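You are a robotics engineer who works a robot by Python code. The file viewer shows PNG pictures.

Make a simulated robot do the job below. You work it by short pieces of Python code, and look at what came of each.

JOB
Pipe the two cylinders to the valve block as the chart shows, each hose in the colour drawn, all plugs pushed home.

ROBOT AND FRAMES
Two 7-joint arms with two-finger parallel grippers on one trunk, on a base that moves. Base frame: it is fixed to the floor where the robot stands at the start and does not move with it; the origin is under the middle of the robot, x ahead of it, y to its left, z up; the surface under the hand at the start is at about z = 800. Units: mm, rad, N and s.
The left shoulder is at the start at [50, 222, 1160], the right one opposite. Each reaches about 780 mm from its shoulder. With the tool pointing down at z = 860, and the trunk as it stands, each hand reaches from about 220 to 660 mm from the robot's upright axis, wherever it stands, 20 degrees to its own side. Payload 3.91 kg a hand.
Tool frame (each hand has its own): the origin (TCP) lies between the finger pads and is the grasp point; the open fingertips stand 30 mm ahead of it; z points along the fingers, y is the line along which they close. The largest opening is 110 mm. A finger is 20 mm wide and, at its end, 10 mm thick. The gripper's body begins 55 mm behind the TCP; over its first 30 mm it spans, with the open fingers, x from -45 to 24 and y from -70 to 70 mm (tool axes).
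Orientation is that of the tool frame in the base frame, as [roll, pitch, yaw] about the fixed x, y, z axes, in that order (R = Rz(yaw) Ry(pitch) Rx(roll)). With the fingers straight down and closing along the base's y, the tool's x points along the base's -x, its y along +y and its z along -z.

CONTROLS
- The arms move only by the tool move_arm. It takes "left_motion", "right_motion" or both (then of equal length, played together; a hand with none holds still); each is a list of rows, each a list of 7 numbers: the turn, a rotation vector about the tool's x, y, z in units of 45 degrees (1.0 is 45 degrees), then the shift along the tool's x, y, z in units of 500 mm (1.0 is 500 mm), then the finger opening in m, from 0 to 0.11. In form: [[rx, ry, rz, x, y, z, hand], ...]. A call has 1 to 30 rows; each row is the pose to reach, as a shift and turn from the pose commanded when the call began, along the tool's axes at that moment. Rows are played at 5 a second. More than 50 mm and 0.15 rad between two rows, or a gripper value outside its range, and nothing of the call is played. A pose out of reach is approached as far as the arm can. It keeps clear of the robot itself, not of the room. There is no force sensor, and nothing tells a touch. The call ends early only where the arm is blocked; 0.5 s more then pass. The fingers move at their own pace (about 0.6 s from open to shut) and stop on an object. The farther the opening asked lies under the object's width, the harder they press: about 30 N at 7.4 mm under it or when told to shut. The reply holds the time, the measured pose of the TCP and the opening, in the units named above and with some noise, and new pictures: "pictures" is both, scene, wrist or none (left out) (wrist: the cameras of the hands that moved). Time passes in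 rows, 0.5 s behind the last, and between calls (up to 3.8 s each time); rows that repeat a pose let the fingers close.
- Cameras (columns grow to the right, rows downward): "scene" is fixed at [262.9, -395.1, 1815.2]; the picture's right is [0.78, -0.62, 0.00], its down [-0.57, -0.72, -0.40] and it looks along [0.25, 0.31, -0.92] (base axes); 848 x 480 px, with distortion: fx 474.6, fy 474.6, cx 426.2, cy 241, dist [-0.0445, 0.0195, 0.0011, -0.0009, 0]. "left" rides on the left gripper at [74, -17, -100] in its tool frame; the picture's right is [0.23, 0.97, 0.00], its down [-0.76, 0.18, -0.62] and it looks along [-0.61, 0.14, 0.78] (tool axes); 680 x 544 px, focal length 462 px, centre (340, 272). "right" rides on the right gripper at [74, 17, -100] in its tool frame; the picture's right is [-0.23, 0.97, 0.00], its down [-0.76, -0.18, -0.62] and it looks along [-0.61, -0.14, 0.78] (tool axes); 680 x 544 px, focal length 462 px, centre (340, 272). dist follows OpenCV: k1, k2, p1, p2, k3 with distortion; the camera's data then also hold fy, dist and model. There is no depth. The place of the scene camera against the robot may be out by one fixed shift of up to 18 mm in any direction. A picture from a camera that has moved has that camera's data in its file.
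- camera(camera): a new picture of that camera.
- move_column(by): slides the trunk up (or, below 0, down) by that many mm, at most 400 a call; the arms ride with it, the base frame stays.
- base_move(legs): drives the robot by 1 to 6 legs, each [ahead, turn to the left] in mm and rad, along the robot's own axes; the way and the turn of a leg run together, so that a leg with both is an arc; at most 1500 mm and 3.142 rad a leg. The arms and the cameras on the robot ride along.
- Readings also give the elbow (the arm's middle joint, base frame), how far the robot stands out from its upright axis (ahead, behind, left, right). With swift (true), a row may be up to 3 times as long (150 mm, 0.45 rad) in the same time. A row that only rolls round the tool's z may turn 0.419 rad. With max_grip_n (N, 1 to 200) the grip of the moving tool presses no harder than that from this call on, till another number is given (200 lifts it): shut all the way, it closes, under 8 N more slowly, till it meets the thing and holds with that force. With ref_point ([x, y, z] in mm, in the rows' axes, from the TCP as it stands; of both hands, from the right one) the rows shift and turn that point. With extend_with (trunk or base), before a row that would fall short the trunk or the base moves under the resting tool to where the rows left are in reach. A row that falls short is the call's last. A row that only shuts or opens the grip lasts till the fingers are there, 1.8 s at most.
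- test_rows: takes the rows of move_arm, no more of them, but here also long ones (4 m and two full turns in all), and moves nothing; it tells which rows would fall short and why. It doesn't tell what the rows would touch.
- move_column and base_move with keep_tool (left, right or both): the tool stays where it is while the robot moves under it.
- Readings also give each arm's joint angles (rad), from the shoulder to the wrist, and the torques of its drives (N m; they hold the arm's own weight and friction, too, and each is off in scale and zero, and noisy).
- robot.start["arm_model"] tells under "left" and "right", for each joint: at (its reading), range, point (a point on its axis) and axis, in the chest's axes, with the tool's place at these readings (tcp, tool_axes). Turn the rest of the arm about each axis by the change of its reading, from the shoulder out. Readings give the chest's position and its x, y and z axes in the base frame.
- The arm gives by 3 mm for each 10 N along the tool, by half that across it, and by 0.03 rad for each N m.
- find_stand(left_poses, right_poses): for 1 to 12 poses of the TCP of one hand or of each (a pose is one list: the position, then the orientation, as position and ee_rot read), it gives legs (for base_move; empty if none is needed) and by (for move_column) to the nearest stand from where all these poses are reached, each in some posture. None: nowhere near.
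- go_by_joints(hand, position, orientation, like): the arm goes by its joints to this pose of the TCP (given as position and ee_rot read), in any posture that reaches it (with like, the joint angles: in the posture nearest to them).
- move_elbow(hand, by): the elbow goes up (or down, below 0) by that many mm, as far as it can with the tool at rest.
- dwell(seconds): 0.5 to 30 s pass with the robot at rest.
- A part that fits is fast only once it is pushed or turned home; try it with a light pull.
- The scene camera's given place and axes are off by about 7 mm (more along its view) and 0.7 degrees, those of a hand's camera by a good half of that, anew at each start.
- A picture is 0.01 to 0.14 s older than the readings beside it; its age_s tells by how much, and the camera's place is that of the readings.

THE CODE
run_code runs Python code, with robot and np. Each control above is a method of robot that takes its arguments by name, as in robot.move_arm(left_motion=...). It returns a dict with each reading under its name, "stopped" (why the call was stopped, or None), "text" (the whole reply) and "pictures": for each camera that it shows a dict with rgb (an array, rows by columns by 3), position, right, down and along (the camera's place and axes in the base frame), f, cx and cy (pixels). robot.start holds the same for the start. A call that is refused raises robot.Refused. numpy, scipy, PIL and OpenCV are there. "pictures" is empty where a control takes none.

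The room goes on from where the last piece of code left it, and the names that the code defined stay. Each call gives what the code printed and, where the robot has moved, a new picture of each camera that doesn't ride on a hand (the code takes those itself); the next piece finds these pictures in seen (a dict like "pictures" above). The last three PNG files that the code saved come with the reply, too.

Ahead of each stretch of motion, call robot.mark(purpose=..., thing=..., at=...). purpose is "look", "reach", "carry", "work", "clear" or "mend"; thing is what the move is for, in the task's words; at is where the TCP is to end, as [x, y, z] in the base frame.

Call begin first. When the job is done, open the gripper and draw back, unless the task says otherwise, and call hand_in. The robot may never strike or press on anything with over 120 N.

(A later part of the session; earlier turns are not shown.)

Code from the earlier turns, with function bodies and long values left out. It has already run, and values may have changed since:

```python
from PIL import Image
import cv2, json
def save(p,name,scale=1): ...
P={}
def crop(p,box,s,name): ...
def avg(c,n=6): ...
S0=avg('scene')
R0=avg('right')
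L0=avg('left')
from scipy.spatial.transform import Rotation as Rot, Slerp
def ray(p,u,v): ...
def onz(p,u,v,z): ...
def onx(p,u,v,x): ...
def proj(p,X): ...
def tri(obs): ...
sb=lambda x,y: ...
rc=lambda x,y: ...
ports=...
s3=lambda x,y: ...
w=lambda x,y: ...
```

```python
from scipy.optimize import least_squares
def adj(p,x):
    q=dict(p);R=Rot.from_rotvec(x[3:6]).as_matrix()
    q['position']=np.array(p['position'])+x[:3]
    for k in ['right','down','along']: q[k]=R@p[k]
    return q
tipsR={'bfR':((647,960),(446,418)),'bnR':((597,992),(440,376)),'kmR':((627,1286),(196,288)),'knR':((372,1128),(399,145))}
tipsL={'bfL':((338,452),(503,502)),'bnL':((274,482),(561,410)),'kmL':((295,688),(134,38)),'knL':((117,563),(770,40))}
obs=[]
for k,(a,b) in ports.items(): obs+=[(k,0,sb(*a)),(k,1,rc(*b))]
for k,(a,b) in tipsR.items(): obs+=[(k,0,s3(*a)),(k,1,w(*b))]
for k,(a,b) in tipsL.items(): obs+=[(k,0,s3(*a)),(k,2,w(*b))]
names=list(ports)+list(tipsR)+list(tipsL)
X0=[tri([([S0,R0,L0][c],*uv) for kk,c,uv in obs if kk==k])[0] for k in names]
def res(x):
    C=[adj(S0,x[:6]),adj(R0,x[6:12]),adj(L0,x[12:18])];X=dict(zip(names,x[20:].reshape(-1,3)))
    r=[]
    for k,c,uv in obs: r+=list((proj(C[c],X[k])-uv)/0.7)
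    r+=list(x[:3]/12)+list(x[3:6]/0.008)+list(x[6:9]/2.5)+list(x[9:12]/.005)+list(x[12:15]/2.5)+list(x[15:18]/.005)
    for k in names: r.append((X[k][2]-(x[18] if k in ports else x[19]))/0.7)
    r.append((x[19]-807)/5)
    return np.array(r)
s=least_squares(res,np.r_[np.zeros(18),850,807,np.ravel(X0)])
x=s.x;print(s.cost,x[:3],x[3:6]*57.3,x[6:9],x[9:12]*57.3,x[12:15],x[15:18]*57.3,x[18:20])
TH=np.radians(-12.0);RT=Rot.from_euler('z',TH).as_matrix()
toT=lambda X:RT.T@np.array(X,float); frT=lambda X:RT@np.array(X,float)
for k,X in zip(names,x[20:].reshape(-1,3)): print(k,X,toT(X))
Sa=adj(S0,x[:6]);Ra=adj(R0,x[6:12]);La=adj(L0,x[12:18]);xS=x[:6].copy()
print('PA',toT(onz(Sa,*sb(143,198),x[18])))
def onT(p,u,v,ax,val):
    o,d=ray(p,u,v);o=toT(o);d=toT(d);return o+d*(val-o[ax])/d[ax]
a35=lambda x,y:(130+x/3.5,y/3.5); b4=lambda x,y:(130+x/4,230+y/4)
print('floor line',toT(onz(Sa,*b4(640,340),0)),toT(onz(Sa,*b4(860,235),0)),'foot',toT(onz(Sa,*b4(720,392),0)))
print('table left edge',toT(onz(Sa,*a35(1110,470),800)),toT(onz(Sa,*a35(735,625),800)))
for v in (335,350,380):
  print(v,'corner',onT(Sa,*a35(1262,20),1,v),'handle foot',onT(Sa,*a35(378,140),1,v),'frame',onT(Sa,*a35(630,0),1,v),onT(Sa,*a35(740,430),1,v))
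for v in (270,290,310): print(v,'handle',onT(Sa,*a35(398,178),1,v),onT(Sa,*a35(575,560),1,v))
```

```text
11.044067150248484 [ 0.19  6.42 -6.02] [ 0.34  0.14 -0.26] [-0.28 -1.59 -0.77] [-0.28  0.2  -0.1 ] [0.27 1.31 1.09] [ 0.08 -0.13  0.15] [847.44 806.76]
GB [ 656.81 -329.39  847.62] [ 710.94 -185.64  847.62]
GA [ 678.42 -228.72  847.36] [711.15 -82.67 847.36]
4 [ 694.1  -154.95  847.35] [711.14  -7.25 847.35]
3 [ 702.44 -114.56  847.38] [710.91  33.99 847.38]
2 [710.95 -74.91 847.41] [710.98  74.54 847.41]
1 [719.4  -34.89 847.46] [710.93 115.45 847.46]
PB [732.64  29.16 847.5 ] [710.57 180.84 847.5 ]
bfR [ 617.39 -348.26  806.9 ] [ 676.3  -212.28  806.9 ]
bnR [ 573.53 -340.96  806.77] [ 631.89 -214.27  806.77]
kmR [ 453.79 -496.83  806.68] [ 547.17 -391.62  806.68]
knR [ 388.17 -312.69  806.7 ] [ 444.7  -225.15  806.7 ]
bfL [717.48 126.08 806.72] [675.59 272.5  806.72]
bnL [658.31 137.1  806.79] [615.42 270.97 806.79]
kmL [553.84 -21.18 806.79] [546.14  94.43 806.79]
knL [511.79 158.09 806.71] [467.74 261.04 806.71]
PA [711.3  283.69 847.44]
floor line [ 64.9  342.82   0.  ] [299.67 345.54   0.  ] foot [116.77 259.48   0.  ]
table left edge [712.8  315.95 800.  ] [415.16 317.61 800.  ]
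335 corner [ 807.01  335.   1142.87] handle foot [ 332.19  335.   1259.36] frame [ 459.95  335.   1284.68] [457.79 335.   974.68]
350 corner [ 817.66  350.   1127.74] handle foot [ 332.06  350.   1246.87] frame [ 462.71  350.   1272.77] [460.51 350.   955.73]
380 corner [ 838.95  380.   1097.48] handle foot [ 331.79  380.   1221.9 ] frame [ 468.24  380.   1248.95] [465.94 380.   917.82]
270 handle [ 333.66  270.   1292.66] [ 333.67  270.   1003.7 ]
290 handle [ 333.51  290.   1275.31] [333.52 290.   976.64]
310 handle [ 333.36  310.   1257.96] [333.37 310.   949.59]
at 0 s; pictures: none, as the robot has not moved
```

```python
crop(S0,(560,340,848,480),5,'a.png')
crop(R0,(0,0,200,420),3.3,'b.png')
im=cv2.resize(S0['rgb'][70:210,330:470],None,fx=8,fy=8,interpolation=cv2.INTER_CUBIC).copy()
def Rof(e): return Rot.from_euler('xyz',e).as_matrix()
pl=np.array(robot.start['left_position']);Rl=Rof(robot.start['left_ee_rot'])
def px(X): 
    q=proj(Sa,X);return (int((q[0]+.5-330)*8),int((q[1]+.5-70)*8))
for z in (-55,-85):
    c=[pl+Rl@np.array([a,b,z]) for a,b in [(-45,-70),(24,-70),(24,70),(-45,70)]]
    for i in range(4): cv2.line(im,px(c[i]),px(c[(i+1)%4]),(255,0,0),1)
for a in (-10,10):
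    for b in (-55,-65): cv2.circle(im,px(pl+Rl@np.array([a,b,30])),3,(0,255,0),-1)
cv2.circle(im,px(pl+Rl@np.array([74,-17,-100])),4,(255,255,0),-1)
Image.fromarray(im).save('c.png')
for uu in (780,810,840): print('post',onT(Sa,660,430,0,uu),onT(Sa,847,408,0,uu))
print('table right',toT(onz(Sa,665,418,800)),toT(onz(Sa,575,474,800)))
for z in (300,450,600): print('knee',onz(Sa,*b4(640,430),z),onz(Sa,*b4(800,650),z))
print('wheel',onz(Sa,*b4(505,585),100))
print('legs',onT(Ra,215/2.2,105/2.2,0,425),onT(Ra,1400/2.2,75/2.2,0,425))
for n,q in dict(cylPtopfront=(270,335),cylGtopfront=(672,930),valvetop=(560,765),valvebody=(573,722),sol=(560,665)).items():
    print(n,[onT(Sa,*sb(*q),0,uu).round() for uu in (719,730,745)])
print('chart',[ (onT(Sa,460+670/5,1362/5,0,uu).round(),onT(Sa,460+940/5,1085/5,0,uu).round()) for uu in (770,790,810)])
```

```text
post [ 780.   -513.55  761.36] [ 780.   -504.93 1249.17]
post [ 810.   -526.32  690.22] [ 810.   -517.12 1211.15]
post [ 840.   -539.09  619.07] [ 840.   -529.3  1173.13]
table right [ 786.69 -492.95  800.  ] [ 567.72 -495.73  800.  ]
knee [116.53 141.16 300.  ] [122.16 -79.53 300.  ]
knee [131.1   88.49 450.  ] [ 136.17 -110.26  450.  ]
knee [145.67  35.83 600.  ] [ 150.18 -140.98  600.  ]
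wheel [-70.42 168.93 100.  ]
legs [ 425.   -440.73  675.59] [425.   196.61 671.35]
cylPtopfront [array([719., 193., 863.]), array([730., 208., 836.]), array([745., 228., 799.])]
cylGtopfront [array([719., -97., 879.]), array([730., -91., 853.]), array([745., -82., 816.])]
valvetop [array([719., -23., 875.]), array([730., -14., 848.]), array([745.,  -2., 811.])]
valvebody [array([719., -21., 906.]), array([730., -12., 880.]), array([745.,   0., 845.])]
sol [array([719.,  -6., 924.]), array([730.,   4., 898.]), array([745.,  16., 864.])]
chart [(array([ 770., -189.,  932.]), array([ 770., -192., 1181.])), (array([ 790., -183.,  891.]), array([ 790., -186., 1152.])), (array([ 810., -176.,  851.]), array([ 810., -179., 1123.]))]
at 0 s; pictures: a.png, b.png, c.png
```

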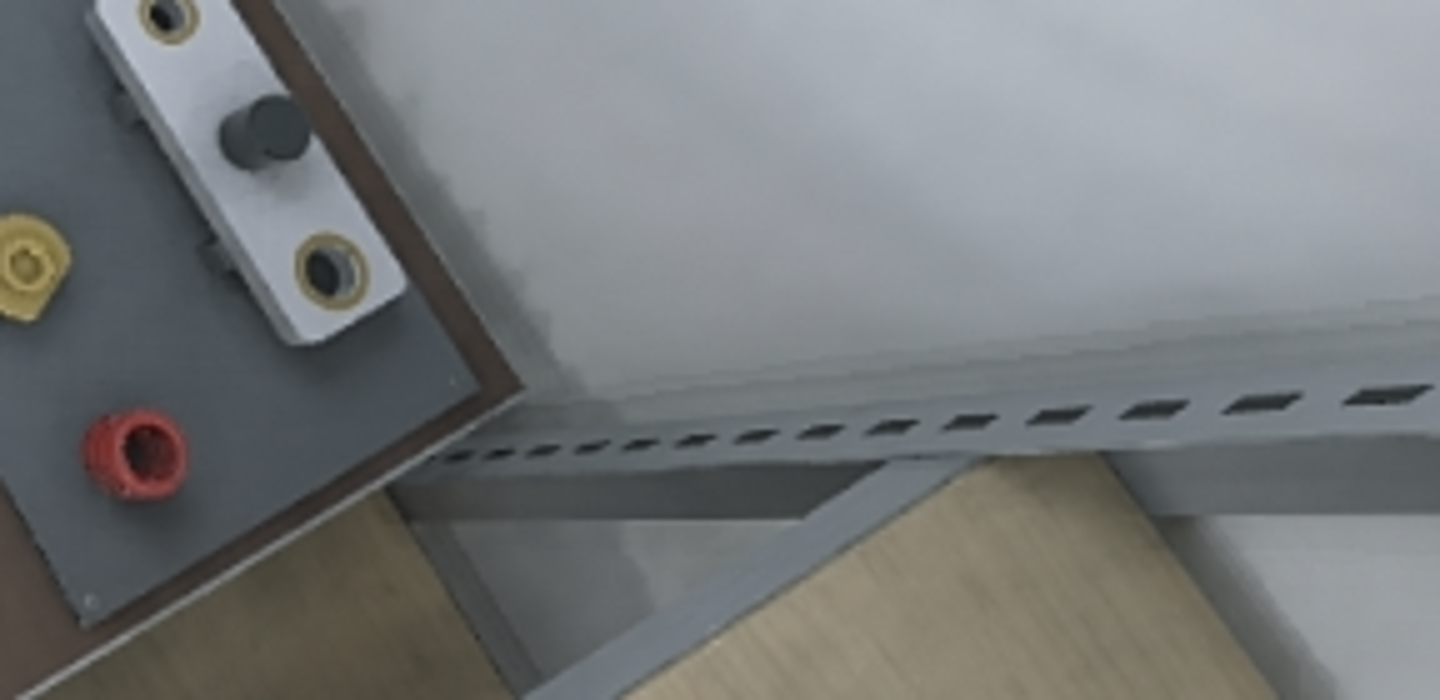

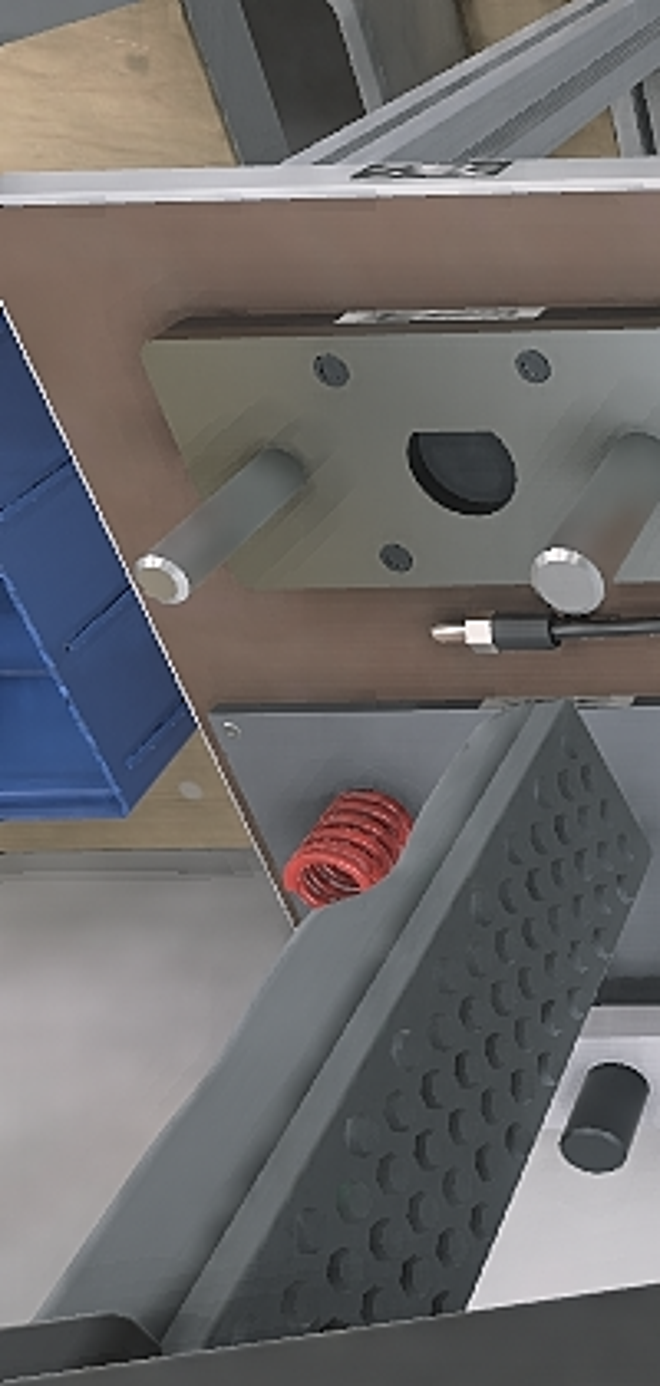

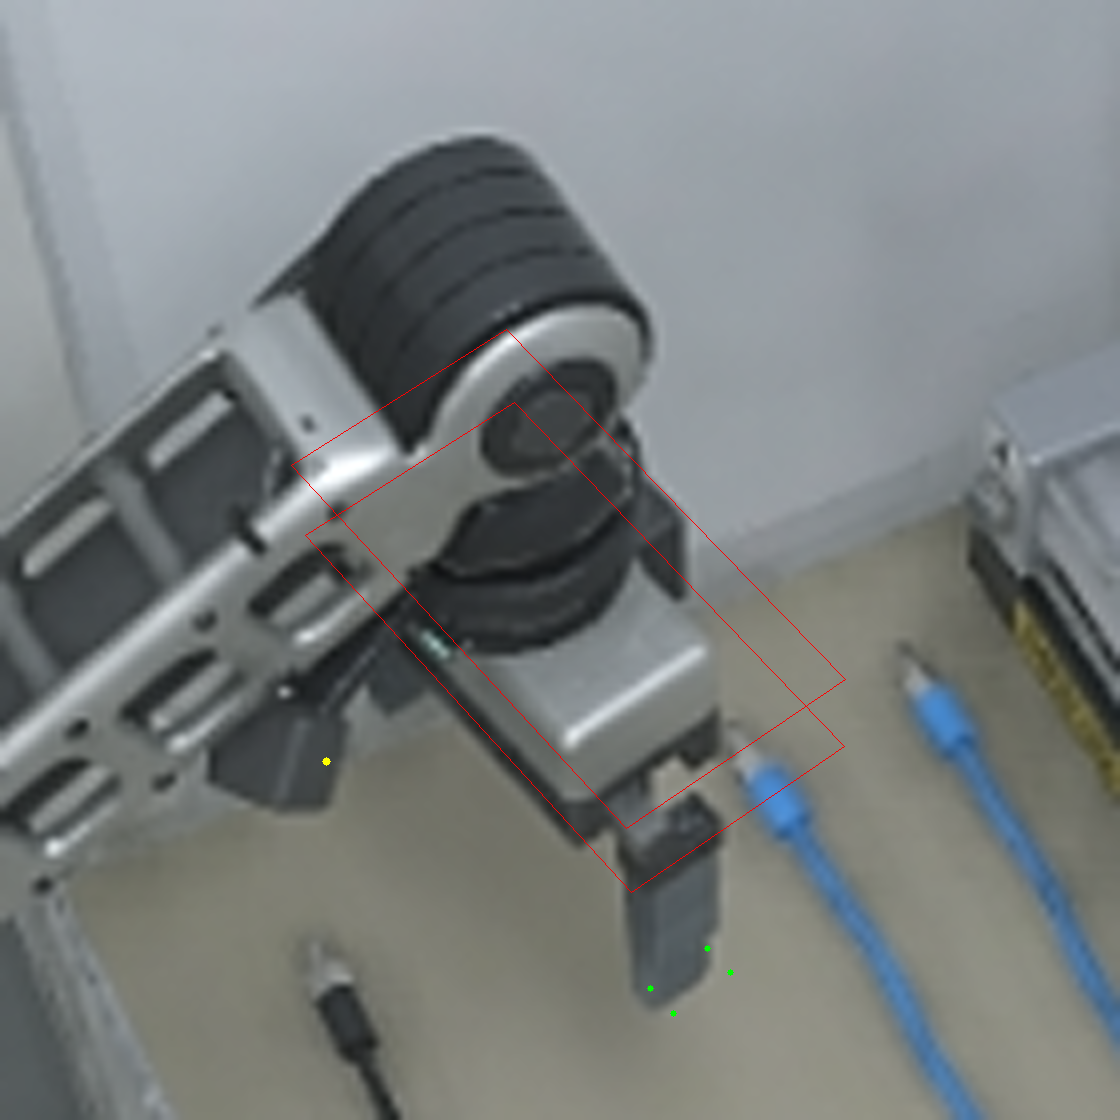

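```python
AM=robot.start['arm_model']
def fk(h,q):
    m=AM[h];R=np.eye(3);t=np.zeros(3);pts=[]
    for i in range(7):
        p=np.array(m['point'][i]);a=np.array(m['axis'][i]);a=a/np.linalg.norm(a)
        pts.append(R@p+t)
        Ri=Rot.from_rotvec(a*(q[i]-m['at'][i])).as_matrix()
        t=R@(p-Ri@p)+t;R=R@Ri
    return R@np.array(m['tcp'])+t,R@np.array(m['tool_axes']).T,pts
def Rtool(psi,tilt,roll=0):
    # bench frame. psi: heading of the plug axis (deg), tilt: fingers lean towards the plug tip, roll>0: hand leans to the right of the plug
    return (Rot.from_euler('z',psi,degrees=True)*Rot.from_euler('x',roll,degrees=True)*Rot.from_euler('y',-tilt,degrees=True)).as_matrix()@np.diag([-1.,1,-1])
print(Rtool(0,15,20))
def ik(h,pT,RTl,stand,q0,elb=None,wq=0.02):
    U,V,hd,Z=stand;Rc=Rot.from_euler('z',hd).as_matrix();c=np.array([U,V,Z])
    lo,hi=np.array(AM[h]['range']).T
    def f(q):
        p,R,pts=fk(h,q)
        r=list(Rc@p+c-pT)+list(200*Rot.from_matrix((Rc@R).T@RTl).as_rotvec())+list(wq*(q-q0))
        if elb is not None: r.append(0.002*((Rc@pts[3]+c)[1]-elb))
        return r
    s=least_squares(f,np.clip(q0,lo+1e-3,hi-1e-3),bounds=(lo,hi))
    p,R,pts=fk(h,s.x)
    return s.x,np.linalg.norm(s.fun[:6]),Rc@pts[3]+c
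def tcp_for(g,R,d=26.5): return np.array(g,float)-R[:,2]*d
st=(160,-60,np.radians(3),1240)
qL=np.array([0.6,0.1,0,1.4,0,-1.7,0.]);qR=qL.copy()
for h,n,g,R in [('left','bfL',(676,241,807),Rtool(90,12)),('left','bnL',(615,240,807),Rtool(90,12)),('left','knL',(468,230,807),Rtool(90,12)),('left','kmL',(546,63,807),Rtool(90,12)),
  ('left','PA',(693,284,847),Rtool(0,12,25)),('left','PB',(693,181,847),Rtool(0,12,0)),('left','1',(693,115,847),Rtool(0,12)),('left','4',(693,-7,847),Rtool(0,12)),
  ('right','bfR',(676,-181,807),Rtool(-90,12)),('right','kmR',(547,-360,807),Rtool(-90,12)),('right','knR',(445,-194,807),Rtool(-90,12)),
  ('right','2',(693,74,847),Rtool(0,12)),('right','3',(693,34,847),Rtool(0,12,15)),('right','GA',(693,-83,847),Rtool(0,12)),('right','GB',(693,-186,847),Rtool(0,12))]:
    q,e,el=ik(h,tcp_for(g,R),R,st,qL);print(h,n,q,round(e,2),el.round())
r=robot.test_rows(right_motion=[[0,0,0,-0.2,0,0.3,0.11]]);print(r)
def pose6(p,R): return list(map(float,frT(p)))+list(map(float,Rot.from_matrix(RT@R).as_euler('xyz')))
print(robot.find_stand(left_poses=[pose6(tcp_for(g,R),R) for g,R in [((676,241,807),Rtool(90,12)),((693,284,847),Rtool(0,12,25)),((693,-7,847),Rtool(0,12))]],right_poses=[pose6(tcp_for(g,R),R) for g,R in [((676,-181,807),Rtool(-90,12)),((693,74,847),Rtool(0,12))]]))
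```

```text
[[-0.97  0.    0.26]
 [ 0.09  0.94  0.33]
 [-0.24  0.34 -0.91]]
left bfL [ 0.64 -0.1   0.2   1.05 -0.4  -1.62  1.38] 0.0 [ 391.  150. 1013.]
left bnL [ 0.42 -0.18  0.26  1.41 -0.48 -1.71  1.26] 0.0 [338. 123. 980.]
left knL [-0.03 -0.39  0.3   2.   -0.56 -1.73  1.04] 0.0 [215.  58. 962.]
left kmL [ 0.14 -0.4  -0.15  1.6  -0.59 -1.81  1.6 ] 0.0 [263.  49. 973.]
left PA [ 0.54  0.16 -0.2   1.28 -0.21 -1.59 -0.01] 0.0 [363. 216. 997.]
left PB [ 0.53  0.01 -0.04  1.33  0.04 -1.66 -0.01] 0.0 [367. 176. 994.]
left 1 [ 0.54 -0.1  -0.12  1.32 -0.04 -1.65  0.09] 0.0 [368. 143. 996.]
left 4 [ 0.59 -0.3  -0.25  1.14 -0.17 -1.59  0.3 ] 0.0 [ 376.   80. 1016.]
right bfR [ 0.59 -0.31  0.09  1.06 -0.52 -1.68  1.68] 0.0 [ 391. -180. 1015.]
right kmR [ 0.18 -0.26  0.41  1.8  -0.52 -1.76  1.11] 0.0 [ 287. -206.  958.]
right knR [-0.27 -0.4  -0.18  2.04 -0.66 -1.79  1.54] 0.0 [ 160. -163.  972.]
right 2 [ 1.18 -0.4  -1.57  0.41  1.11 -1.18  0.96] 0.82 [ 461. -132. 1139.]
right 3 [ 0.63 -0.4  -0.23  1.   -0.04 -1.41  0.48] 0.0 [ 390. -150. 1031.]
right GA [ 0.56 -0.24 -0.27  1.22 -0.14 -1.63  0.38] 0.0 [ 387. -194. 1007.]
right GB [ 0.48 -0.1  -0.11  1.41 -0.08 -1.69  0.18] 0.0 [ 373. -239.  987.]
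{'stopped': None, 'text': 'every row is in reach', 'every row is in reach': '', 'pictures': {}}
{'stopped': None, 'text': 'legs: [[0.0, -0.321], [237.2, 0.0], [0.0, 0.321]]\nby: 0.0', 'legs': [[0.0, -0.321], [237.2, 0.0], [0.0, 0.321]], 'by': 0.0, 'pictures': {}}
at 0 s; pictures: scene
```

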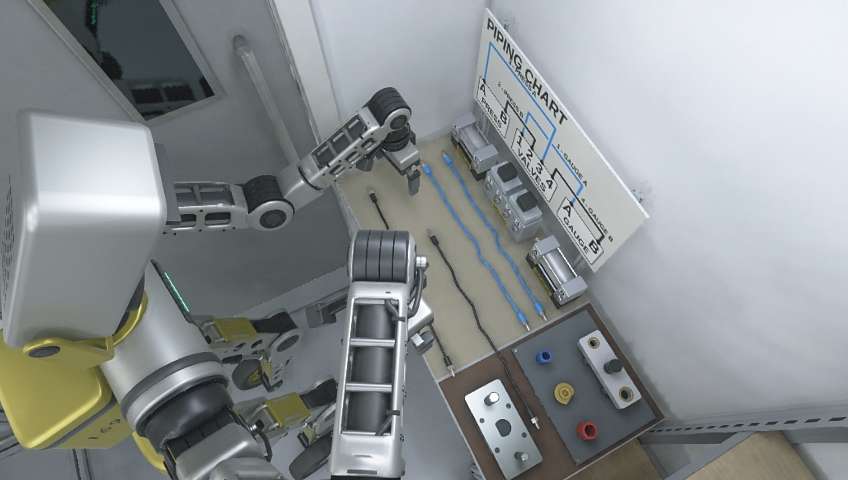

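```python
st=(200,-55,np.radians(6),1235)
for h,n,g,R in [('left','bfL',(676,241,807),Rtool(90,12)),('left','knL',(468,230,807),Rtool(90,12)),('left','kmL',(546,63,807),Rtool(90,12)),
  ('left','PA',(693,284,847),Rtool(0,12,25)),('left','1',(693,115,847),Rtool(0,12,-10)),('left','4',(693,-7,847),Rtool(0,12,-10)),
  ('right','bfR',(676,-181,807),Rtool(-90,12)),('right','kmR',(547,-360,807),Rtool(-90,12)),('right','knR',(445,-194,807),Rtool(-90,12)),
  ('right','2',(693,74,847),Rtool(0,12,15)),('right','3',(693,34,847),Rtool(0,12,15)),('right','GA',(693,-83,847),Rtool(0,12)),('right','GB',(693,-186,847),Rtool(0,12))]:
    q,e,el=ik(h,tcp_for(g,R),R,st,qL);print(h,n,q,round(e,2),el.round())
# right ready pose, relative to the chest
Rz=lambda a:Rot.from_euler('z',a).as_matrix()
pR=np.array([630,-170,985.]);RR=Rtool(-60,10)
qRr,e,el=ik('right',pR,RR,st,np.array([0.5,0.25,0,1.5,0,-1.7,1.0]),wq=0.2);print(qRr,e,el)
q0=np.array(robot.start['right_joint angles']);c0=np.array([0,0,1235.])
for t in np.linspace(0,1,11):
    p,R,pts=fk('right',q0+(qRr-q0)*t);print(round(t,1),'tcp',toT(p+c0).round(),'elbow',toT(pts[3]+c0).round(),'wrist',toT(pts[5]+c0).round(),R[:,2])
```

```text
left bfL [ 0.52 -0.18  0.18  1.24 -0.46 -1.69  1.32] 0.0 [395. 138. 991.]
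left knL [-0.15 -0.4   0.21  2.11 -0.55 -1.74  1.04] 0.0 [216.  57. 960.]
left kmL [ 0.02 -0.4  -0.28  1.71 -0.61 -1.84  1.61] 0.0 [265.  53. 964.]
left PA [ 0.45  0.14 -0.24  1.45 -0.22 -1.67 -0.01] 0.0 [367. 223. 977.]
left 1 [ 0.43 -0.12 -0.07  1.49  0.09 -1.71  0.04] 0.0 [371. 148. 975.]
left 4 [ 0.44 -0.32 -0.24  1.37 -0.06 -1.63  0.24] 0.0 [373.  88. 989.]
right bfR [ 0.4  -0.35  0.13  1.38 -0.59 -1.76  1.58] 0.0 [ 390. -157.  985.]
right kmR [ 0.07 -0.33  0.52  1.99 -0.52 -1.76  1.01] 0.0 [ 300. -181.  952.]
right knR [-0.45 -0.4  -0.19  2.2  -0.66 -1.76  1.55] 0.0 [ 159. -162.  982.]
right 2 [ 0.5  -0.4  -0.33  1.18 -0.07 -1.48  0.59] 0.0 [ 407. -134. 1007.]
right 3 [ 0.43 -0.4  -0.22  1.32 -0.12 -1.54  0.45] 0.0 [ 390. -137.  995.]
right GA [ 0.39 -0.23 -0.24  1.51 -0.2  -1.74  0.35] 0.0 [ 392. -186.  975.]
right GB [ 0.32 -0.06 -0.09  1.67 -0.08 -1.79  0.18] 0.0 [ 382. -238.  959.]
[ 0.93  0.57 -1.    1.92  0.96 -2.01  2.21] 0.0010407016623705401 [ 501.4  -393.75 1087.78]
0.0 tcp [ 377. -145. 1247.] elbow [ 225. -390. 1431.] wrist [ 377. -145. 1437.] [ 0. -0. -1.]
0.1 tcp [ 400. -215. 1240.] elbow [ 200. -432. 1400.] wrist [ 391. -218. 1430.] [ 0.05  0.   -1.  ]
0.2 tcp [ 410. -275. 1216.] elbow [ 182. -465. 1358.] wrist [ 399. -280. 1405.] [ 0.07  0.02 -1.  ]
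0.3 tcp [ 414. -315. 1177.] elbow [ 172. -486. 1308.] wrist [ 406. -326. 1366.] [ 0.05  0.05 -1.  ]
0.4 tcp [ 415. -333. 1128.] elbow [ 174. -494. 1255.] wrist [ 415. -348. 1318.] [ 0.02  0.08 -1.  ]
0.5 tcp [ 418. -325. 1079.] elbow [ 186. -489. 1204.] wrist [ 427. -345. 1267.] [-0.03  0.11 -0.99]
0.6 tcp [ 423. -296. 1035.] elbow [ 207. -472. 1158.] wrist [ 441. -316. 1223.] [-0.07  0.12 -0.99]
0.7 tcp [ 430. -251. 1002.] elbow [ 237. -443. 1121.] wrist [ 452. -264. 1190.] [-0.1   0.09 -0.99]
0.8 tcp [ 436. -194.  982.] elbow [ 270. -405. 1096.] wrist [ 456. -196. 1171.] [-0.1   0.03 -0.99]
0.9 tcp [ 440. -132.  977.] elbow [ 304. -358. 1085.] wrist [ 446. -120. 1167.] [-0.04 -0.06 -1.  ]
1.0 tcp [440. -69. 985.] elbow [ 335. -305. 1088.] wrist [ 420.  -43. 1172.] [ 0.07 -0.16 -0.98]
at 0 s; pictures: none, as the robot has not moved
```

```python
def state(n=8):
    rs=[robot.camera(camera='scene') for i in range(n)]
    o={}
    for h in ('left','right'):
        p=np.mean([r[h+'_position'] for r in rs],0);R=Rot.from_euler('xyz',[r[h+'_ee_rot'] for r in rs]).mean().as_matrix()
        o[h]=dict(p=toT(p),R=RT.T@R,g=np.mean([r[h+'_grip_width'] for r in rs]),q=np.mean([r[h+'_joint angles'] for r in rs],0),el=toT(np.mean([r[h+'_elbow'] for r in rs],0)),sd=np.std([r[h+'_position'] for r in rs],0))
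    o['chest']=toT(np.mean([r['chest position'] for r in rs],0));o['base']=np.mean([r['robot x, y, heading'] for r in rs],0);o['t']=rs[-1]['time']
    return o
def angs(R):
    M=R@np.diag([-1.,1,-1]);a=Rot.from_matrix(M).as_euler('ZXY',degrees=True);return np.array([a[0],-a[2],a[1]])
def show(s=None):
    s=s or state()
    for h in ('left','right'): print(h,'p',s[h]['p'],'psi,tilt,roll',angs(s[h]['R']),'g %.1f'%s[h]['g'],'el',s[h]['el'].round(),'q',s[h]['q'])
    print('chest',s['chest'],'base',s['base'],'t',s['t']);return s
r=robot.camera(camera='left');print(r.keys())
print('rack post',onT(Ra,0,13,1,-520),onT(Ra,42,0,1,-520))
print('die post',tri([(Sa,400+470/5,300+485/5),(Ra,100+360/5,70+528/5)]),toT(tri([(Sa,400+470/5,300+485/5),(Ra,100+360/5,70+528/5)])[0]))
s=show();print(s['left']['sd'])
robot.mark(purpose='reach',thing='blue hose',at=[561.8,91.1,929.4])
r=robot.move_column(by=75,keep_tool='both');print(r['text'])
s=show()
```

```text
dict_keys(['stopped', 'text', 'taken', 'pictures'])
rack post [ 381.78 -520.    705.98] [ 381.82 -520.    616.85]
die post (array([ 410.72, -396.57,  895.2 ]), [0.8, 0.8]) [ 484.19 -302.51  895.2 ]
Traceback (most recent call last):
  File "code9", line 18, in <module>
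    s=show();print(s['left']['sd'])
  File "code9", line 12, in show
    s=s or state()
           ~~~~~^^
  File "code9", line 5, in state
    p=np.mean([r[h+'_position'] for r in rs],0);R=Rot.from_euler('xyz',[r[h+'_ee_rot'] for r in rs]).mean().as_matrix()
               ~^^^^^^^^^^^^^^^
KeyError: 'left_position'
at 0 s; pictures: none, as the robot has not moved
```

```python
for h in ('left','right'):
    ps=[robot.camera(camera=h)['pictures'][h] for i in range(6)]
    print(h,np.array([p['position'] for p in ps]).T, np.std([p['along'] for p in ps],0)*1000)
def rd(r):
    o={}
    for h in ('left','right'):
        o[h]=dict(p=toT(r[h+'_position']),R=RT.T@Rof(r[h+'_ee_rot']),g=r[h+'_grip_width'],q=np.array(r[h+'_joint angles']),el=toT(r[h+'_elbow']),tq=np.array(r[h+'_joint torques']))
    o['chest']=toT(r['chest position']);o['base']=r['robot x, y, heading'];o['t']=r['time'];o['stopped']=r['stopped']
    return o
def show(s):
    for h in ('left','right'): print(h,'p',s[h]['p'],'psi,tilt,roll',angs(s[h]['R']),'g %.1f'%s[h]['g'],'el',s[h]['el'].round(),'q',s[h]['q'])
    print('chest',s['chest'],'base',s['base'],'t',s['t'],'stopped',s['stopped']);return s
show(rd(robot.start))
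robot.mark(purpose='reach',thing='blue hose',at=[561.8,91.1,929.4])
r=robot.move_column(by=75,keep_tool='both');print(r['text'])
S=show(rd(r))
```

```text
left [[ 487.8  487.8  487.8  487.8  487.8  487.8]
 [  73.9   73.9   73.9   73.9   73.9   73.9]
 [1029.1 1029.1 1029.1 1029.1 1029.1 1029.1]] [0. 0. 0.]
right [[ 263.   263.   263.   263.   263.   263. ]
 [-202.6 -202.6 -202.6 -202.6 -202.6 -202.6]
 [1272.6 1272.6 1272.6 1272.6 1272.6 1272.6]] [0. 0. 0.]
left p [530.58 205.91 929.4 ] psi,tilt,roll [12.15 -0.06 -0.03] g 110.0 el [ 260.  192. 1014.] q [ 0.97 -0.3   0.03  1.03 -0.22 -2.01  0.14]
right p [ 377.39 -144.49 1172.1 ] psi,tilt,roll [11.85 -0.    0.09] g 110.0 el [ 226. -391. 1356.] q [-0.36  2.33  0.82  1.99  2.33 -1.54  0.86]
chest [  -0.98    0.3  1160.2 ] base [1.3, -0.7, 0.003] t 0.0 stopped None
time: 1.7
left_position: [561.1, 92.6, 928.9]
left_ee_rot: [-3.141, -0.002, -3.139]
left_grip_width: 110.0
left_joint angles: [0.871, -0.288, 0.03, 0.946, -0.215, -1.831, 0.15]
left_joint torques: [10.97, -2.21, -1.39, 5.09, 0.29, -0.33, 0.14]
left_elbow: [283.2, 138.1, 1065.2]
right_position: [337.8, -220.1, 1170.5]
right_ee_rot: [3.14, 0.0, 3.139]
right_grip_width: 110.0
right_joint angles: [-0.463, 2.288, 0.742, 2.143, 2.185, -1.358, 0.929]
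right_joint torques: [8.48, 3.82, 4.66, -3.24, 0.12, -0.08, -0.06]
right_elbow: [152.3, -439.2, 1409.6]
trunk travel left (down, up): [-477.0, 6.0]
robot x, y, heading: [1.3, -0.7, 0.003]
stands out: [606.0, 293.0, 293.0, 510.0]
chest position: [1.6, 0.2, 1233.7]
chest axes: [[1.0, 0.0, -0.0001], [0.0, 1.0, 0.0], [0.0001, 0.0, 1.0]]
left p [529.59 207.24 928.9 ] psi,tilt,roll [12.15 -0.11 -0.03] g 110.0 el [ 248.  194. 1065.] q [ 0.87 -0.29  0.03  0.95 -0.21 -1.83  0.15]
right p [ 376.18 -145.06 1170.5 ] psi,tilt,roll [11.85 -0.    0.09] g 110.0 el [ 240. -398. 1410.] q [-0.46  2.29  0.74  2.14  2.19 -1.36  0.93]
chest [   1.52    0.53 1233.7 ] base [1.3, -0.7, 0.003] t 1.7 stopped None
at 2 s; pictures: scene
```

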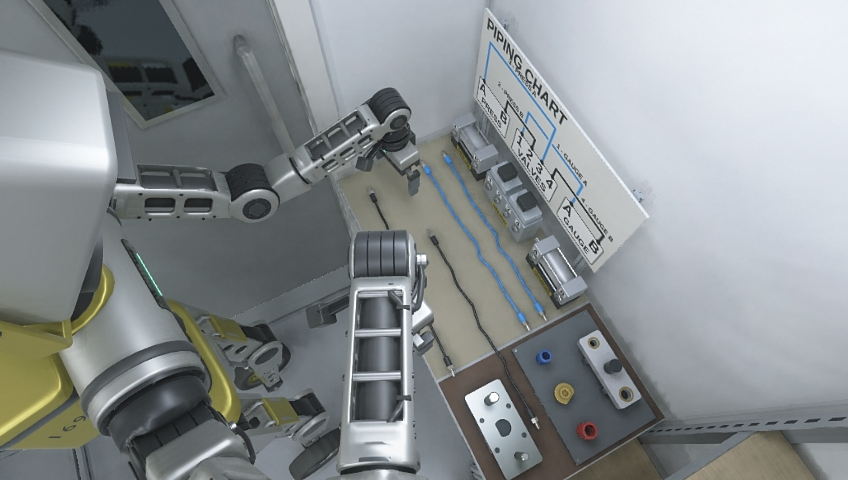

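```python
def mount(h):
    sg=1 if h=='left' else -1
    p=P[h];R=Rof(robot.start[h+'_ee_rot'])
    return R.T@np.array([p['right'],p['down'],p['along']]).T
print(mount('left').round(4).tolist(),mount('right').round(4).tolist())
for h in ('left','right'): print(robot.camera(camera=h)['pictures'][h]['position'])
from scipy.interpolate import CubicSpline, PchipInterpolator
def path(p0,R0_,g0,wps,n=None,vmax=36,wmax=0.125):
    """smooth path through waypoints (p,R,g); returns function of s in 0..1 and the needed row count"""
    ps=[np.array(p0,float)]+[np.array(w_[0],float) for w_ in wps];Rs=[R0_]+[w_[1] for w_ in wps];gs=[g0]+[w_[2] for w_ in wps]
    d=[max(np.linalg.norm(ps[i+1]-ps[i])/vmax,Rot.from_matrix(Rs[i].T@Rs[i+1]).magnitude()/wmax,0.3) for i in range(len(wps))]
    t=np.r_[0,np.cumsum(d)];T=t[-1];t=t/T
    fp=PchipInterpolator(t,np.array(ps));fg=PchipInterpolator(t,gs)
    A=np.array([angs(R) for R in Rs]);A[:,0]=np.degrees(np.unwrap(np.radians(A[:,0])));fa=PchipInterpolator(t,A)
    return (lambda s:(fp(s),Rtool(*fa(s)),float(fg(s)))),T
def ease(n):
    k=np.arange(n)+.5;wt=np.minimum(1,np.minimum(k,n-k)/2.0);c=np.cumsum(wt);return c/c[-1]
def torow(p0,R0_,p,R,g):
    return [float(x) for x in list(Rot.from_matrix(R0_.T@R).as_rotvec()/(np.pi/4))+list(R0_.T@(p-p0)/500)]+[float(np.clip(g/1000,0,0.11))]
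CMD={}
def plan(W,vmax=36,wmax=0.125,n=None):
    F={h:path(*CMD[h],W[h],vmax=vmax,wmax=wmax) for h in W}
    n=n or int(np.ceil(max(T for f,T in F.values())))+2
    while True:
        out={h:[F[h][0](s) for s in ease(n)] for h in W};ok=True
        for h in W:
            L=[CMD[h]]+out[h]
            for a,b in zip(L,L[1:]):
                if np.linalg.norm(a[0]-b[0])>48 or Rot.from_matrix(a[1].T@b[1]).magnitude()>0.146: ok=False
        if ok: return out
        n+=1
def rows(out): return {h+'_motion':[torow(CMD[h][0],CMD[h][1],*x) for x in out[h]] for h in out}
LOG=[]
def play(out,**kw):
    global S
    r=robot.move_arm(**rows(out),**kw);S=rd(r);LOG.append(S)
    for h in out: CMD[h]=out[h][-1]
    if r['stopped'] or 'short' in r['text']: print('!!',r['text'])
    return r
def go(W,vmax=36,wmax=0.125,n=None,test=True,**kw):
    out=plan(W,vmax,wmax,n)
    if test:
        t=robot.test_rows(**rows(out))
        if t['text']!='every row is in reach': print('TEST:',t['text']);return None
    return play(out,**kw)
CMD['left']=(toT([561.3,91.7,929.5]),RT.T@np.diag([-1.,1,-1]),110)
CMD['right']=(toT([338.2,-220,1171.5]),RT.T@np.diag([-1.,1,-1]),110)
robot.mark(purpose='reach',thing='blue hose',at=[455,110,905])
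r=go({'left':[(toT([455,110,905]),Rtool(12+20,15),36)],'right':[(toT([385,-175,1125]),Rtool(-65,12),36)]})
show(S);print(S['left']['p']-CMD['left'][0],S['right']['p']-CMD['right'][0])
L1=avg('left',4);R1=avg('right',4);save(L1,'l.png',1.5);save(R1,'r.png',1.5)
```

```text
[[0.2261, -0.7605, -0.6086], [0.9741, 0.1768, 0.141], [0.0004, -0.6248, 0.7808]] [[-0.2262, -0.7622, -0.6067], [0.9741, -0.1757, -0.1425], [0.002, -0.6232, 0.7821]]
[ 488.2   72.9 1029. ]
[ 264.7 -203.9 1272.6]
!! time: 4.8
left_position: [482.9, 101.3, 913.2]
left_ee_rot: [-3.141, 0.192, -2.882]
left_grip_width: 55.9
left_joint angles: [0.576, 0.11, -0.569, 1.581, 0.267, -1.876, 0.834]
left_joint torques: [8.12, -1.03, 1.26, 4.14, 0.19, -0.13, -0.01]
left_elbow: [225.8, 242.1, 996.6]
right_position: [372.2, -187.8, 1137.3]
right_ee_rot: [3.137, 0.153, 2.162]
right_grip_width: 56.1
right_joint angles: [-0.73, 2.435, 0.922, 2.105, 1.958, -1.339, 2.122]
right_joint torques: [9.98, 2.63, 4.67, -2.62, -0.1, -0.09, -0.03]
right_elbow: [213.4, -401.4, 1403.2]
left joints allow a turn about the tool's z of: [4.363, -1.571]
right joints allow a turn about the tool's z of: [0.873, -5.236]
trunk travel left (down, up): [-477.0, 6.0]
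robot x, y, heading: [1.4, -0.6, 0.003]
stands out: [519.0, 293.0, 307.0, 475.0]
chest position: [-0.7, 0.4, 1235.5]
chest axes: [[1.0, 0.0001, 0.0], [-0.0001, 1.0, 0.0001], [0.0, -0.0001, 1.0]]
stopped in row 10 (left hand): the arm was blocked; the commanded pose is now the measured one
left p [451.29 199.49 913.2 ] psi,tilt,roll [26.87 11.   -0.03] g 55.9 el [171. 284. 997.] q [ 0.58  0.11 -0.57  1.58  0.27 -1.88  0.83]
right p [ 403.11 -106.31 1137.3 ] psi,tilt,roll [-44.09   8.77   0.26] g 56.1 el [ 292. -348. 1403.] q [-0.73  2.44  0.92  2.1   1.96 -1.34  2.12]
chest [  -0.77    0.25 1235.5 ] base [1.4, -0.6, 0.003] t 4.8 stopped stopped in row 10 (left hand): the arm was blocked; the commanded pose is now the measured one
[29.1  -2.71  8.2 ] [ -9.86 -15.18  12.3 ]
at 5 s; pictures: scene, l.png, r.png
```

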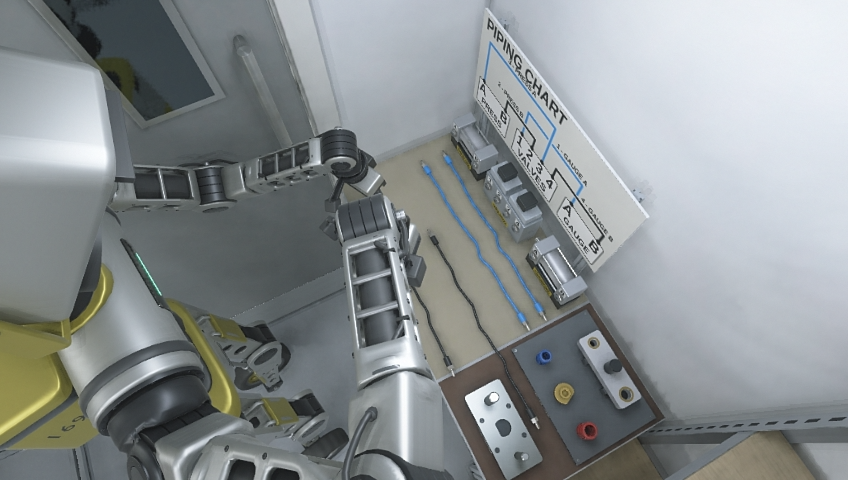

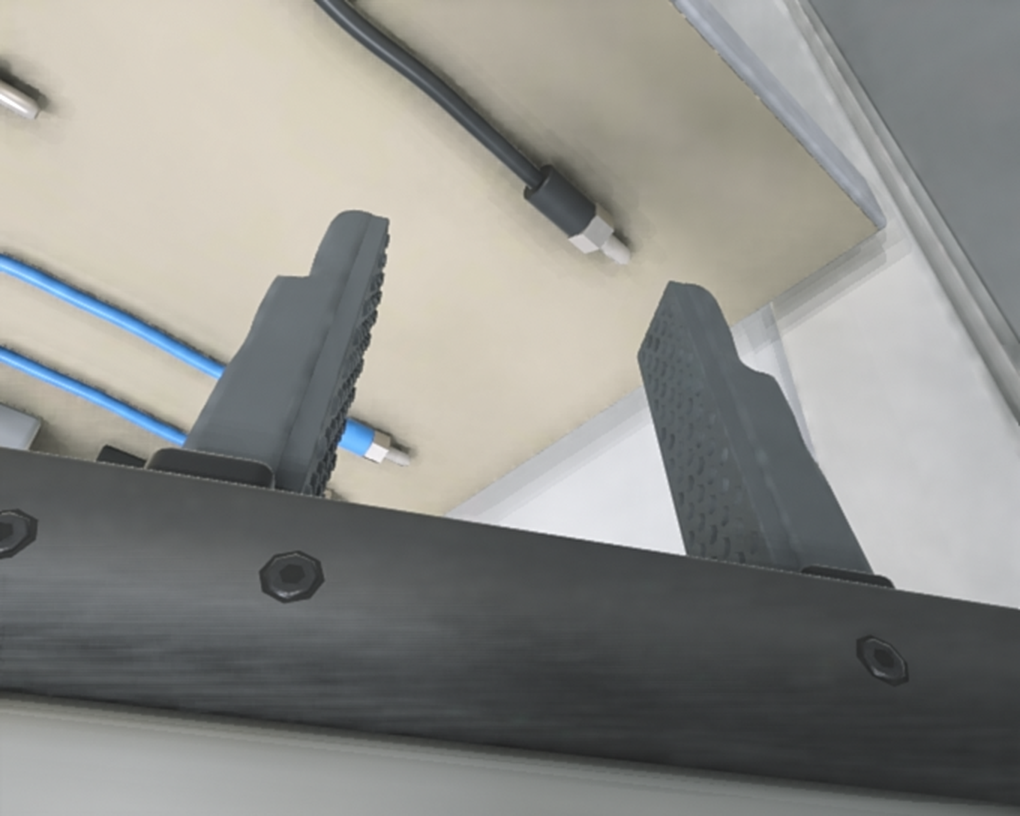

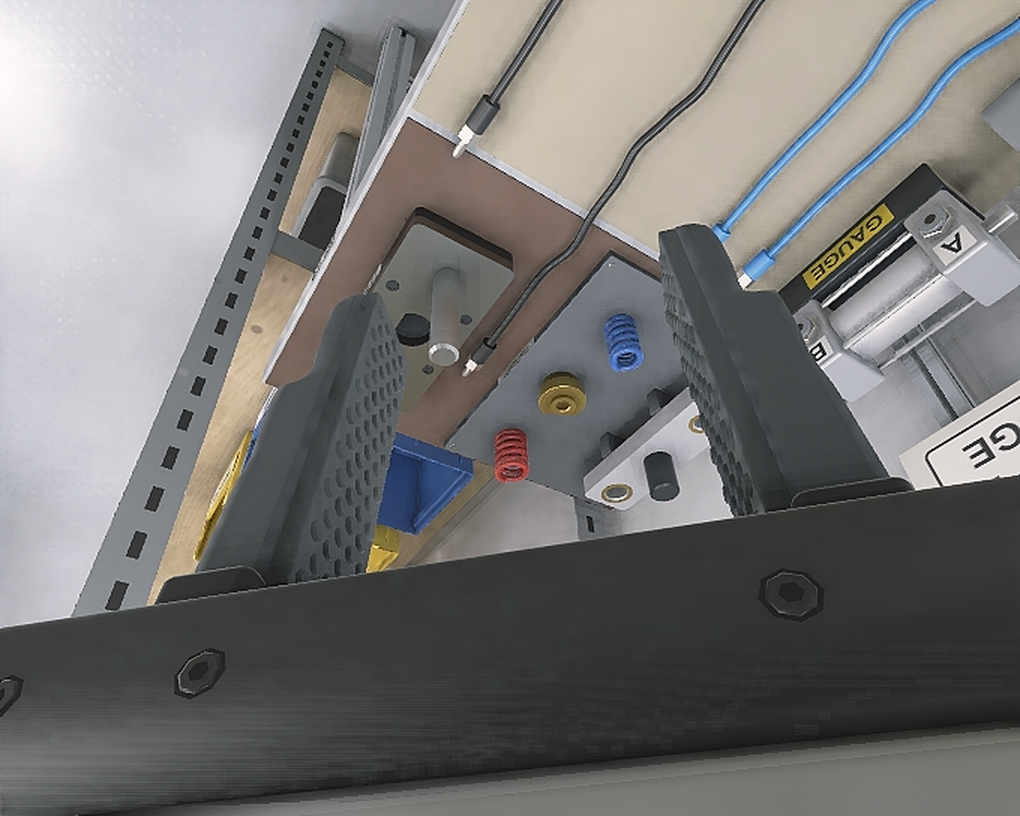

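```python
for h in ('left','right'): CMD[h]=(S[h]['p'],S[h]['R'],S[h]['g'])
def jac(h,q):
    p,R,pts=fk(h,q);J=np.zeros((6,7))
    for i in range(7):
        dq=q.copy();dq[i]+=1e-6;p2,R2,_=fk(h,dq);J[:3,i]=(p2-p)/1e-3;J[3:,i]=Rot.from_matrix(R2@R.T).as_rotvec()/1e-6
    return p,R,J
def simpinv(h,q,p1,R1_,N=40,Wt=np.ones(7)):
    q=np.array(q,float);p0,R0_,_=fk(h,q);sl=Slerp([0,1],Rot.from_matrix([R0_,R1_]))
    for s in np.linspace(0,1,N)[1:]:
        for k in range(3):
            p,R,J=jac(h,q);e=np.r_[(p0+(p1-p0)*s-p)/1000,Rot.from_matrix(sl(s).as_matrix()@R.T).as_rotvec()]
            q=q+Wt*(np.linalg.pinv(J*Wt)@e)
    return q
qa={'left':[0.871,-0.288,0.03,0.946,-0.215,-1.831,0.15],'right':[-0.463,2.288,0.742,2.143,2.185,-1.358,0.929]}
for h in qa:
    p1,R1_,pts=fk(h,S[h]['q']);q=simpinv(h,qa[h],p1,R1_);print(h,'pinv',q,fk(h,q)[2][3].round(),'actual',S[h]['q'],pts[3].round(), 'fk err',p1+frT(S['chest'])-frT(S[h]['p']))
def family(h,q,steps=60,ds=0.05):
    p1,R1_,_=fk(h,q);out=[]
    for sg in (-1,1):
        qq=np.array(q,float);prev=None;L=[]
        for i in range(steps):
            p,R,J=jac(h,qq);nv=np.linalg.svd(J)[2][-1]
            if prev is None: nv=nv*np.sign(nv[1])*sg
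            elif nv@prev<0: nv=-nv
            prev=nv;qq=qq+ds*nv
            for k in range(2):
                p,R,J=jac(h,qq);qq=qq+np.linalg.pinv(J)@np.r_[(p1-p)/1000,Rot.from_matrix(R1_@R.T).as_rotvec()]
            L.append(qq.copy())
        out=L[::-1]+[np.array(q)] if sg<0 else out+L
    return out
for q in family('left',S['left']['q'],12,0.15): print(q,fk('left',q)[2][3].round())
print(S['left']['tq'])
print('rack post',onT(R1,*w(335,40),2,0),onT(R1,*w(322,30),2,0),onT(R1,*w(75,615),1,-515))
```

```text
left pinv [ 0.42 -0.34 -0.08  1.58 -0.37 -1.85  0.32] [ 183.  120. -247.] actual [ 0.58  0.11 -0.57  1.58  0.27 -1.88  0.83] [ 226.  244. -240.] fk err [-0.72 -0.34 -0.43]
right pinv [-0.49  2.64  0.61  2.1   2.17 -1.08  1.97] [ 190. -354.  228.] actual [-0.73  2.44  0.92  2.1   1.96 -1.34  2.12] [ 217. -403.  168.] fk err [0.26 1.23 0.85]
[ 0.46 -0.68  0.28  1.58 -0.76 -1.66  0.02] [ 172.   40. -202.]
[ 0.44 -0.61  0.2   1.58 -0.69 -1.71  0.08] [ 173.   55. -214.]
[ 0.43 -0.54  0.12  1.58 -0.61 -1.75  0.14] [ 174.   71. -225.]
[ 0.42 -0.47  0.04  1.58 -0.53 -1.79  0.2 ] [ 177.   88. -234.]
[ 0.42 -0.4  -0.03  1.58 -0.44 -1.83  0.26] [ 180.  105. -242.]
[ 0.42 -0.33 -0.1   1.58 -0.36 -1.85  0.33] [ 184.  123. -248.]
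[ 0.43 -0.26 -0.16  1.58 -0.27 -1.88  0.4 ] [ 188.  141. -252.]
[ 0.45 -0.2  -0.23  1.58 -0.18 -1.89  0.47] [ 193.  159. -254.]
[ 0.46 -0.13 -0.3   1.58 -0.09 -1.9   0.55] [ 199.  177. -254.]
[ 0.49 -0.07 -0.36  1.58 -0.   -1.9   0.62] [ 205.  195. -253.]
[ 0.51 -0.01 -0.43  1.58  0.09 -1.9   0.69] [ 212.  212. -250.]
[ 0.54  0.05 -0.5   1.58  0.18 -1.89  0.76] [ 219.  228. -246.]
[ 0.58  0.11 -0.57  1.58  0.27 -1.88  0.83] [ 226.  244. -240.]
[ 0.61  0.16 -0.64  1.58  0.35 -1.85  0.9 ] [ 233.  259. -232.]
[ 0.66  0.22 -0.72  1.58  0.44 -1.83  0.97] [ 241.  273. -223.]
[ 0.7   0.27 -0.8   1.58  0.52 -1.8   1.03] [ 249.  286. -213.]
[ 0.76  0.31 -0.88  1.58  0.6  -1.76  1.09] [ 257.  298. -201.]
[ 0.81  0.35 -0.97  1.58  0.67 -1.72  1.15] [ 265.  309. -188.]
[ 0.87  0.38 -1.06  1.58  0.74 -1.68  1.2 ] [ 273.  318. -174.]
[ 0.93  0.41 -1.15  1.58  0.81 -1.63  1.25] [ 280.  325. -160.]
[ 1.    0.44 -1.24  1.58  0.88 -1.58  1.29] [ 287.  331. -144.]
[ 1.07  0.46 -1.34  1.58  0.94 -1.53  1.33] [ 294.  336. -128.]
[ 1.14  0.47 -1.43  1.58  1.   -1.47  1.37] [ 301.  339. -112.]
[ 1.21  0.47 -1.53  1.58  1.06 -1.42  1.4 ] [307. 340. -96.]
[ 1.28  0.47 -1.63  1.58  1.12 -1.36  1.43] [312. 340. -79.]
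[ 8.12 -1.03  1.26  4.14  0.19 -0.13 -0.01]
rack post [ 380.26 -515.19    0.  ] [ 356.67 -512.15    0.  ] [ 351.32 -515.   1016.37]
at 5 s; pictures: none, as the robot has not moved
```

```python
for h in qa:
    p1,R1_,pts=fk(h,qa[h]);q=simpinv(h,robot.start[h+'_joint angles'],p1,R1_);print(h,'column: pinv',q,fk(h,q)[2][3].round(),'actual',np.array(qa[h]),pts[3].round())
c0=np.array([0,0,1235.])
q=simpinv('left',qa['left'],np.array([455,110,905.])-c0,RT@Rtool(32,15));print('final pinv',q)
for qq in family('left',q,14,0.15)[10:]: print(qq,fk('left',qq)[2][3].round())
q=simpinv('right',qa['right'],np.array([385,-175,1125.])-c0,RT@Rtool(-65,12));print('final pinv',q)
for qq in family('right',S['right']['q'],8,0.15): print(qq,fk('right',qq)[2][3].round())
print(robot.test_rows(left_motion=[[0,0,0,0.2,0,0,0.05],[0,0,0,0.4,0,-0.1,0.05],[0,0,0,0.6,0,-0.2,0.05],[0,0,0,0.8,0,-0.3,0.05]]))
print(robot.test_rows(left_motion=[[0,0,0,-0.2,0,0,0.05],[0,0,0,-0.4,0,0.1,0.05],[0,0,0,-0.6,0,0.2,0.05]]))
```

```text
left column: pinv [ 0.87 -0.29  0.03  0.95 -0.21 -1.83  0.15] [ 281.  139. -169.] actual [ 0.87 -0.29  0.03  0.95 -0.21 -1.83  0.15] [ 281.  138. -169.]
right column: pinv [-0.46  2.29  0.74  2.14  2.19 -1.36  0.93] [ 155. -437.  178.] actual [-0.46  2.29  0.74  2.14  2.19 -1.36  0.93] [ 155. -438.  178.]
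final pinv [ 0.28 -0.34 -0.13  1.74 -0.44 -1.81  0.38]
[ 0.28 -0.65  0.14  1.74 -0.74 -1.64  0.12] [ 135.   44. -224.]
[ 0.27 -0.57  0.07  1.74 -0.67 -1.69  0.18] [ 136.   62. -236.]
[ 0.27 -0.5  -0.    1.74 -0.59 -1.73  0.24] [ 139.   80. -247.]
[ 0.27 -0.42 -0.07  1.74 -0.52 -1.77  0.31] [ 142.  100. -256.]
[ 0.28 -0.34 -0.13  1.74 -0.44 -1.81  0.38] [ 146.  119. -263.]
[ 0.29 -0.27 -0.19  1.74 -0.36 -1.84  0.46] [ 151.  139. -268.]
[ 0.31 -0.2  -0.25  1.74 -0.27 -1.86  0.53] [ 157.  159. -271.]
[ 0.33 -0.13 -0.32  1.74 -0.19 -1.88  0.61] [ 163.  178. -272.]
[ 0.35 -0.06 -0.38  1.74 -0.1  -1.89  0.69] [ 170.  197. -272.]
[ 0.38  0.01 -0.44  1.74 -0.02 -1.9   0.77] [ 178.  215. -269.]
[ 0.42  0.07 -0.5   1.74  0.07 -1.9   0.84] [ 186.  233. -265.]
[ 0.45  0.13 -0.57  1.74  0.15 -1.89  0.92] [ 195.  250. -259.]
[ 0.49  0.19 -0.64  1.74  0.23 -1.87  1.  ] [ 203.  266. -252.]
[ 0.54  0.24 -0.71  1.74  0.31 -1.85  1.07] [ 213.  282. -243.]
[ 0.59  0.3  -0.78  1.74  0.39 -1.83  1.14] [ 222.  296. -233.]
[ 0.64  0.34 -0.86  1.74  0.47 -1.8   1.21] [ 231.  308. -221.]
[ 0.7   0.39 -0.94  1.74  0.54 -1.76  1.27] [ 240.  319. -208.]
[ 0.76  0.42 -1.03  1.74  0.61 -1.73  1.33] [ 250.  329. -194.]
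[ 0.83  0.46 -1.12  1.74  0.67 -1.68  1.39] [ 259.  337. -179.]
final pinv [-0.53  2.81  0.57  2.02  2.26 -1.05  2.3 ]
[-1.4   2.3   1.71  2.11  1.68 -1.83  2.25] [ 260. -430.   39.]
[-1.31  2.3   1.61  2.11  1.71 -1.77  2.24] [ 256. -431.   55.]
[-1.23  2.3   1.5   2.11  1.74 -1.71  2.23] [ 251. -431.   71.]
[-1.14  2.31  1.4   2.11  1.77 -1.65  2.22] [ 246. -430.   87.]
[-1.05  2.32  1.3   2.11  1.81 -1.59  2.2 ] [ 241. -427.  103.]
[-0.97  2.34  1.21  2.11  1.84 -1.53  2.19] [ 235. -423.  119.]
[-0.88  2.36  1.11  2.11  1.88 -1.47  2.17] [ 229. -418.  135.]
[-0.81  2.4   1.01  2.11  1.92 -1.4   2.15] [ 223. -412.  152.]
[-0.73  2.44  0.92  2.1   1.96 -1.34  2.12] [ 217. -403.  168.]
[-0.66  2.48  0.83  2.1   2.01 -1.27  2.09] [ 210. -393.  185.]
[-0.59  2.53  0.75  2.1   2.06 -1.2   2.06] [ 203. -381.  200.]
[-0.54  2.59  0.67  2.1   2.12 -1.14  2.01] [ 196. -368.  215.]
[-0.48  2.65  0.6   2.1   2.18 -1.07  1.97] [ 189. -353.  229.]
[-0.44  2.71  0.53  2.1   2.25 -1.01  1.91] [ 182. -336.  242.]
[-0.4   2.78  0.47  2.1   2.32 -0.95  1.85] [ 176. -319.  253.]
[-0.37  2.85  0.42  2.11  2.41 -0.9   1.78] [ 170. -301.  262.]
[-0.34  2.91  0.37  2.11  2.49 -0.85  1.71] [ 164. -283.  269.]
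{'stopped': None, 'text': "left hand would fall short: row 3, 4 (row 3: the arm would meet the robot's body; short by 37.0 mm and 0.0 rad; no clear posture reaches the last pose from here; it does with the base -200.0 mm ahead and 0.0 to the left; with extend_with the robot looks for a place from which the rows are in reach)", 'left hand would fall short': "row 3, 4 (row 3: the arm would meet the robot's body; short by 37.0 mm and 0.0 rad; no clear posture reaches the last pose from here; it does with the base -200.0 mm ahead and 0.0 to the left; with extend_with the robot looks for a place from which the rows are in reach)", 'pictures': {}}
{'stopped': None, 'text': 'left hand would fall short: row 2, 3 (row 2: the arm is stretched; short by 38.0 mm and 0.0 rad; no clear posture reaches the last pose from here; it does with the base 200.0 mm ahead and 0.0 to the left; with extend_with the robot looks for a place from which the rows are in reach)', 'left hand would fall short': 'row 2, 3 (row 2: the arm is stretched; short by 38.0 mm and 0.0 rad; no clear posture reaches the last pose from here; it does with the base 200.0 mm ahead and 0.0 to the left; with extend_with the robot looks for a place from which the rows are in reach)', 'pictures': {}}
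at 5 s; pictures: scene
```

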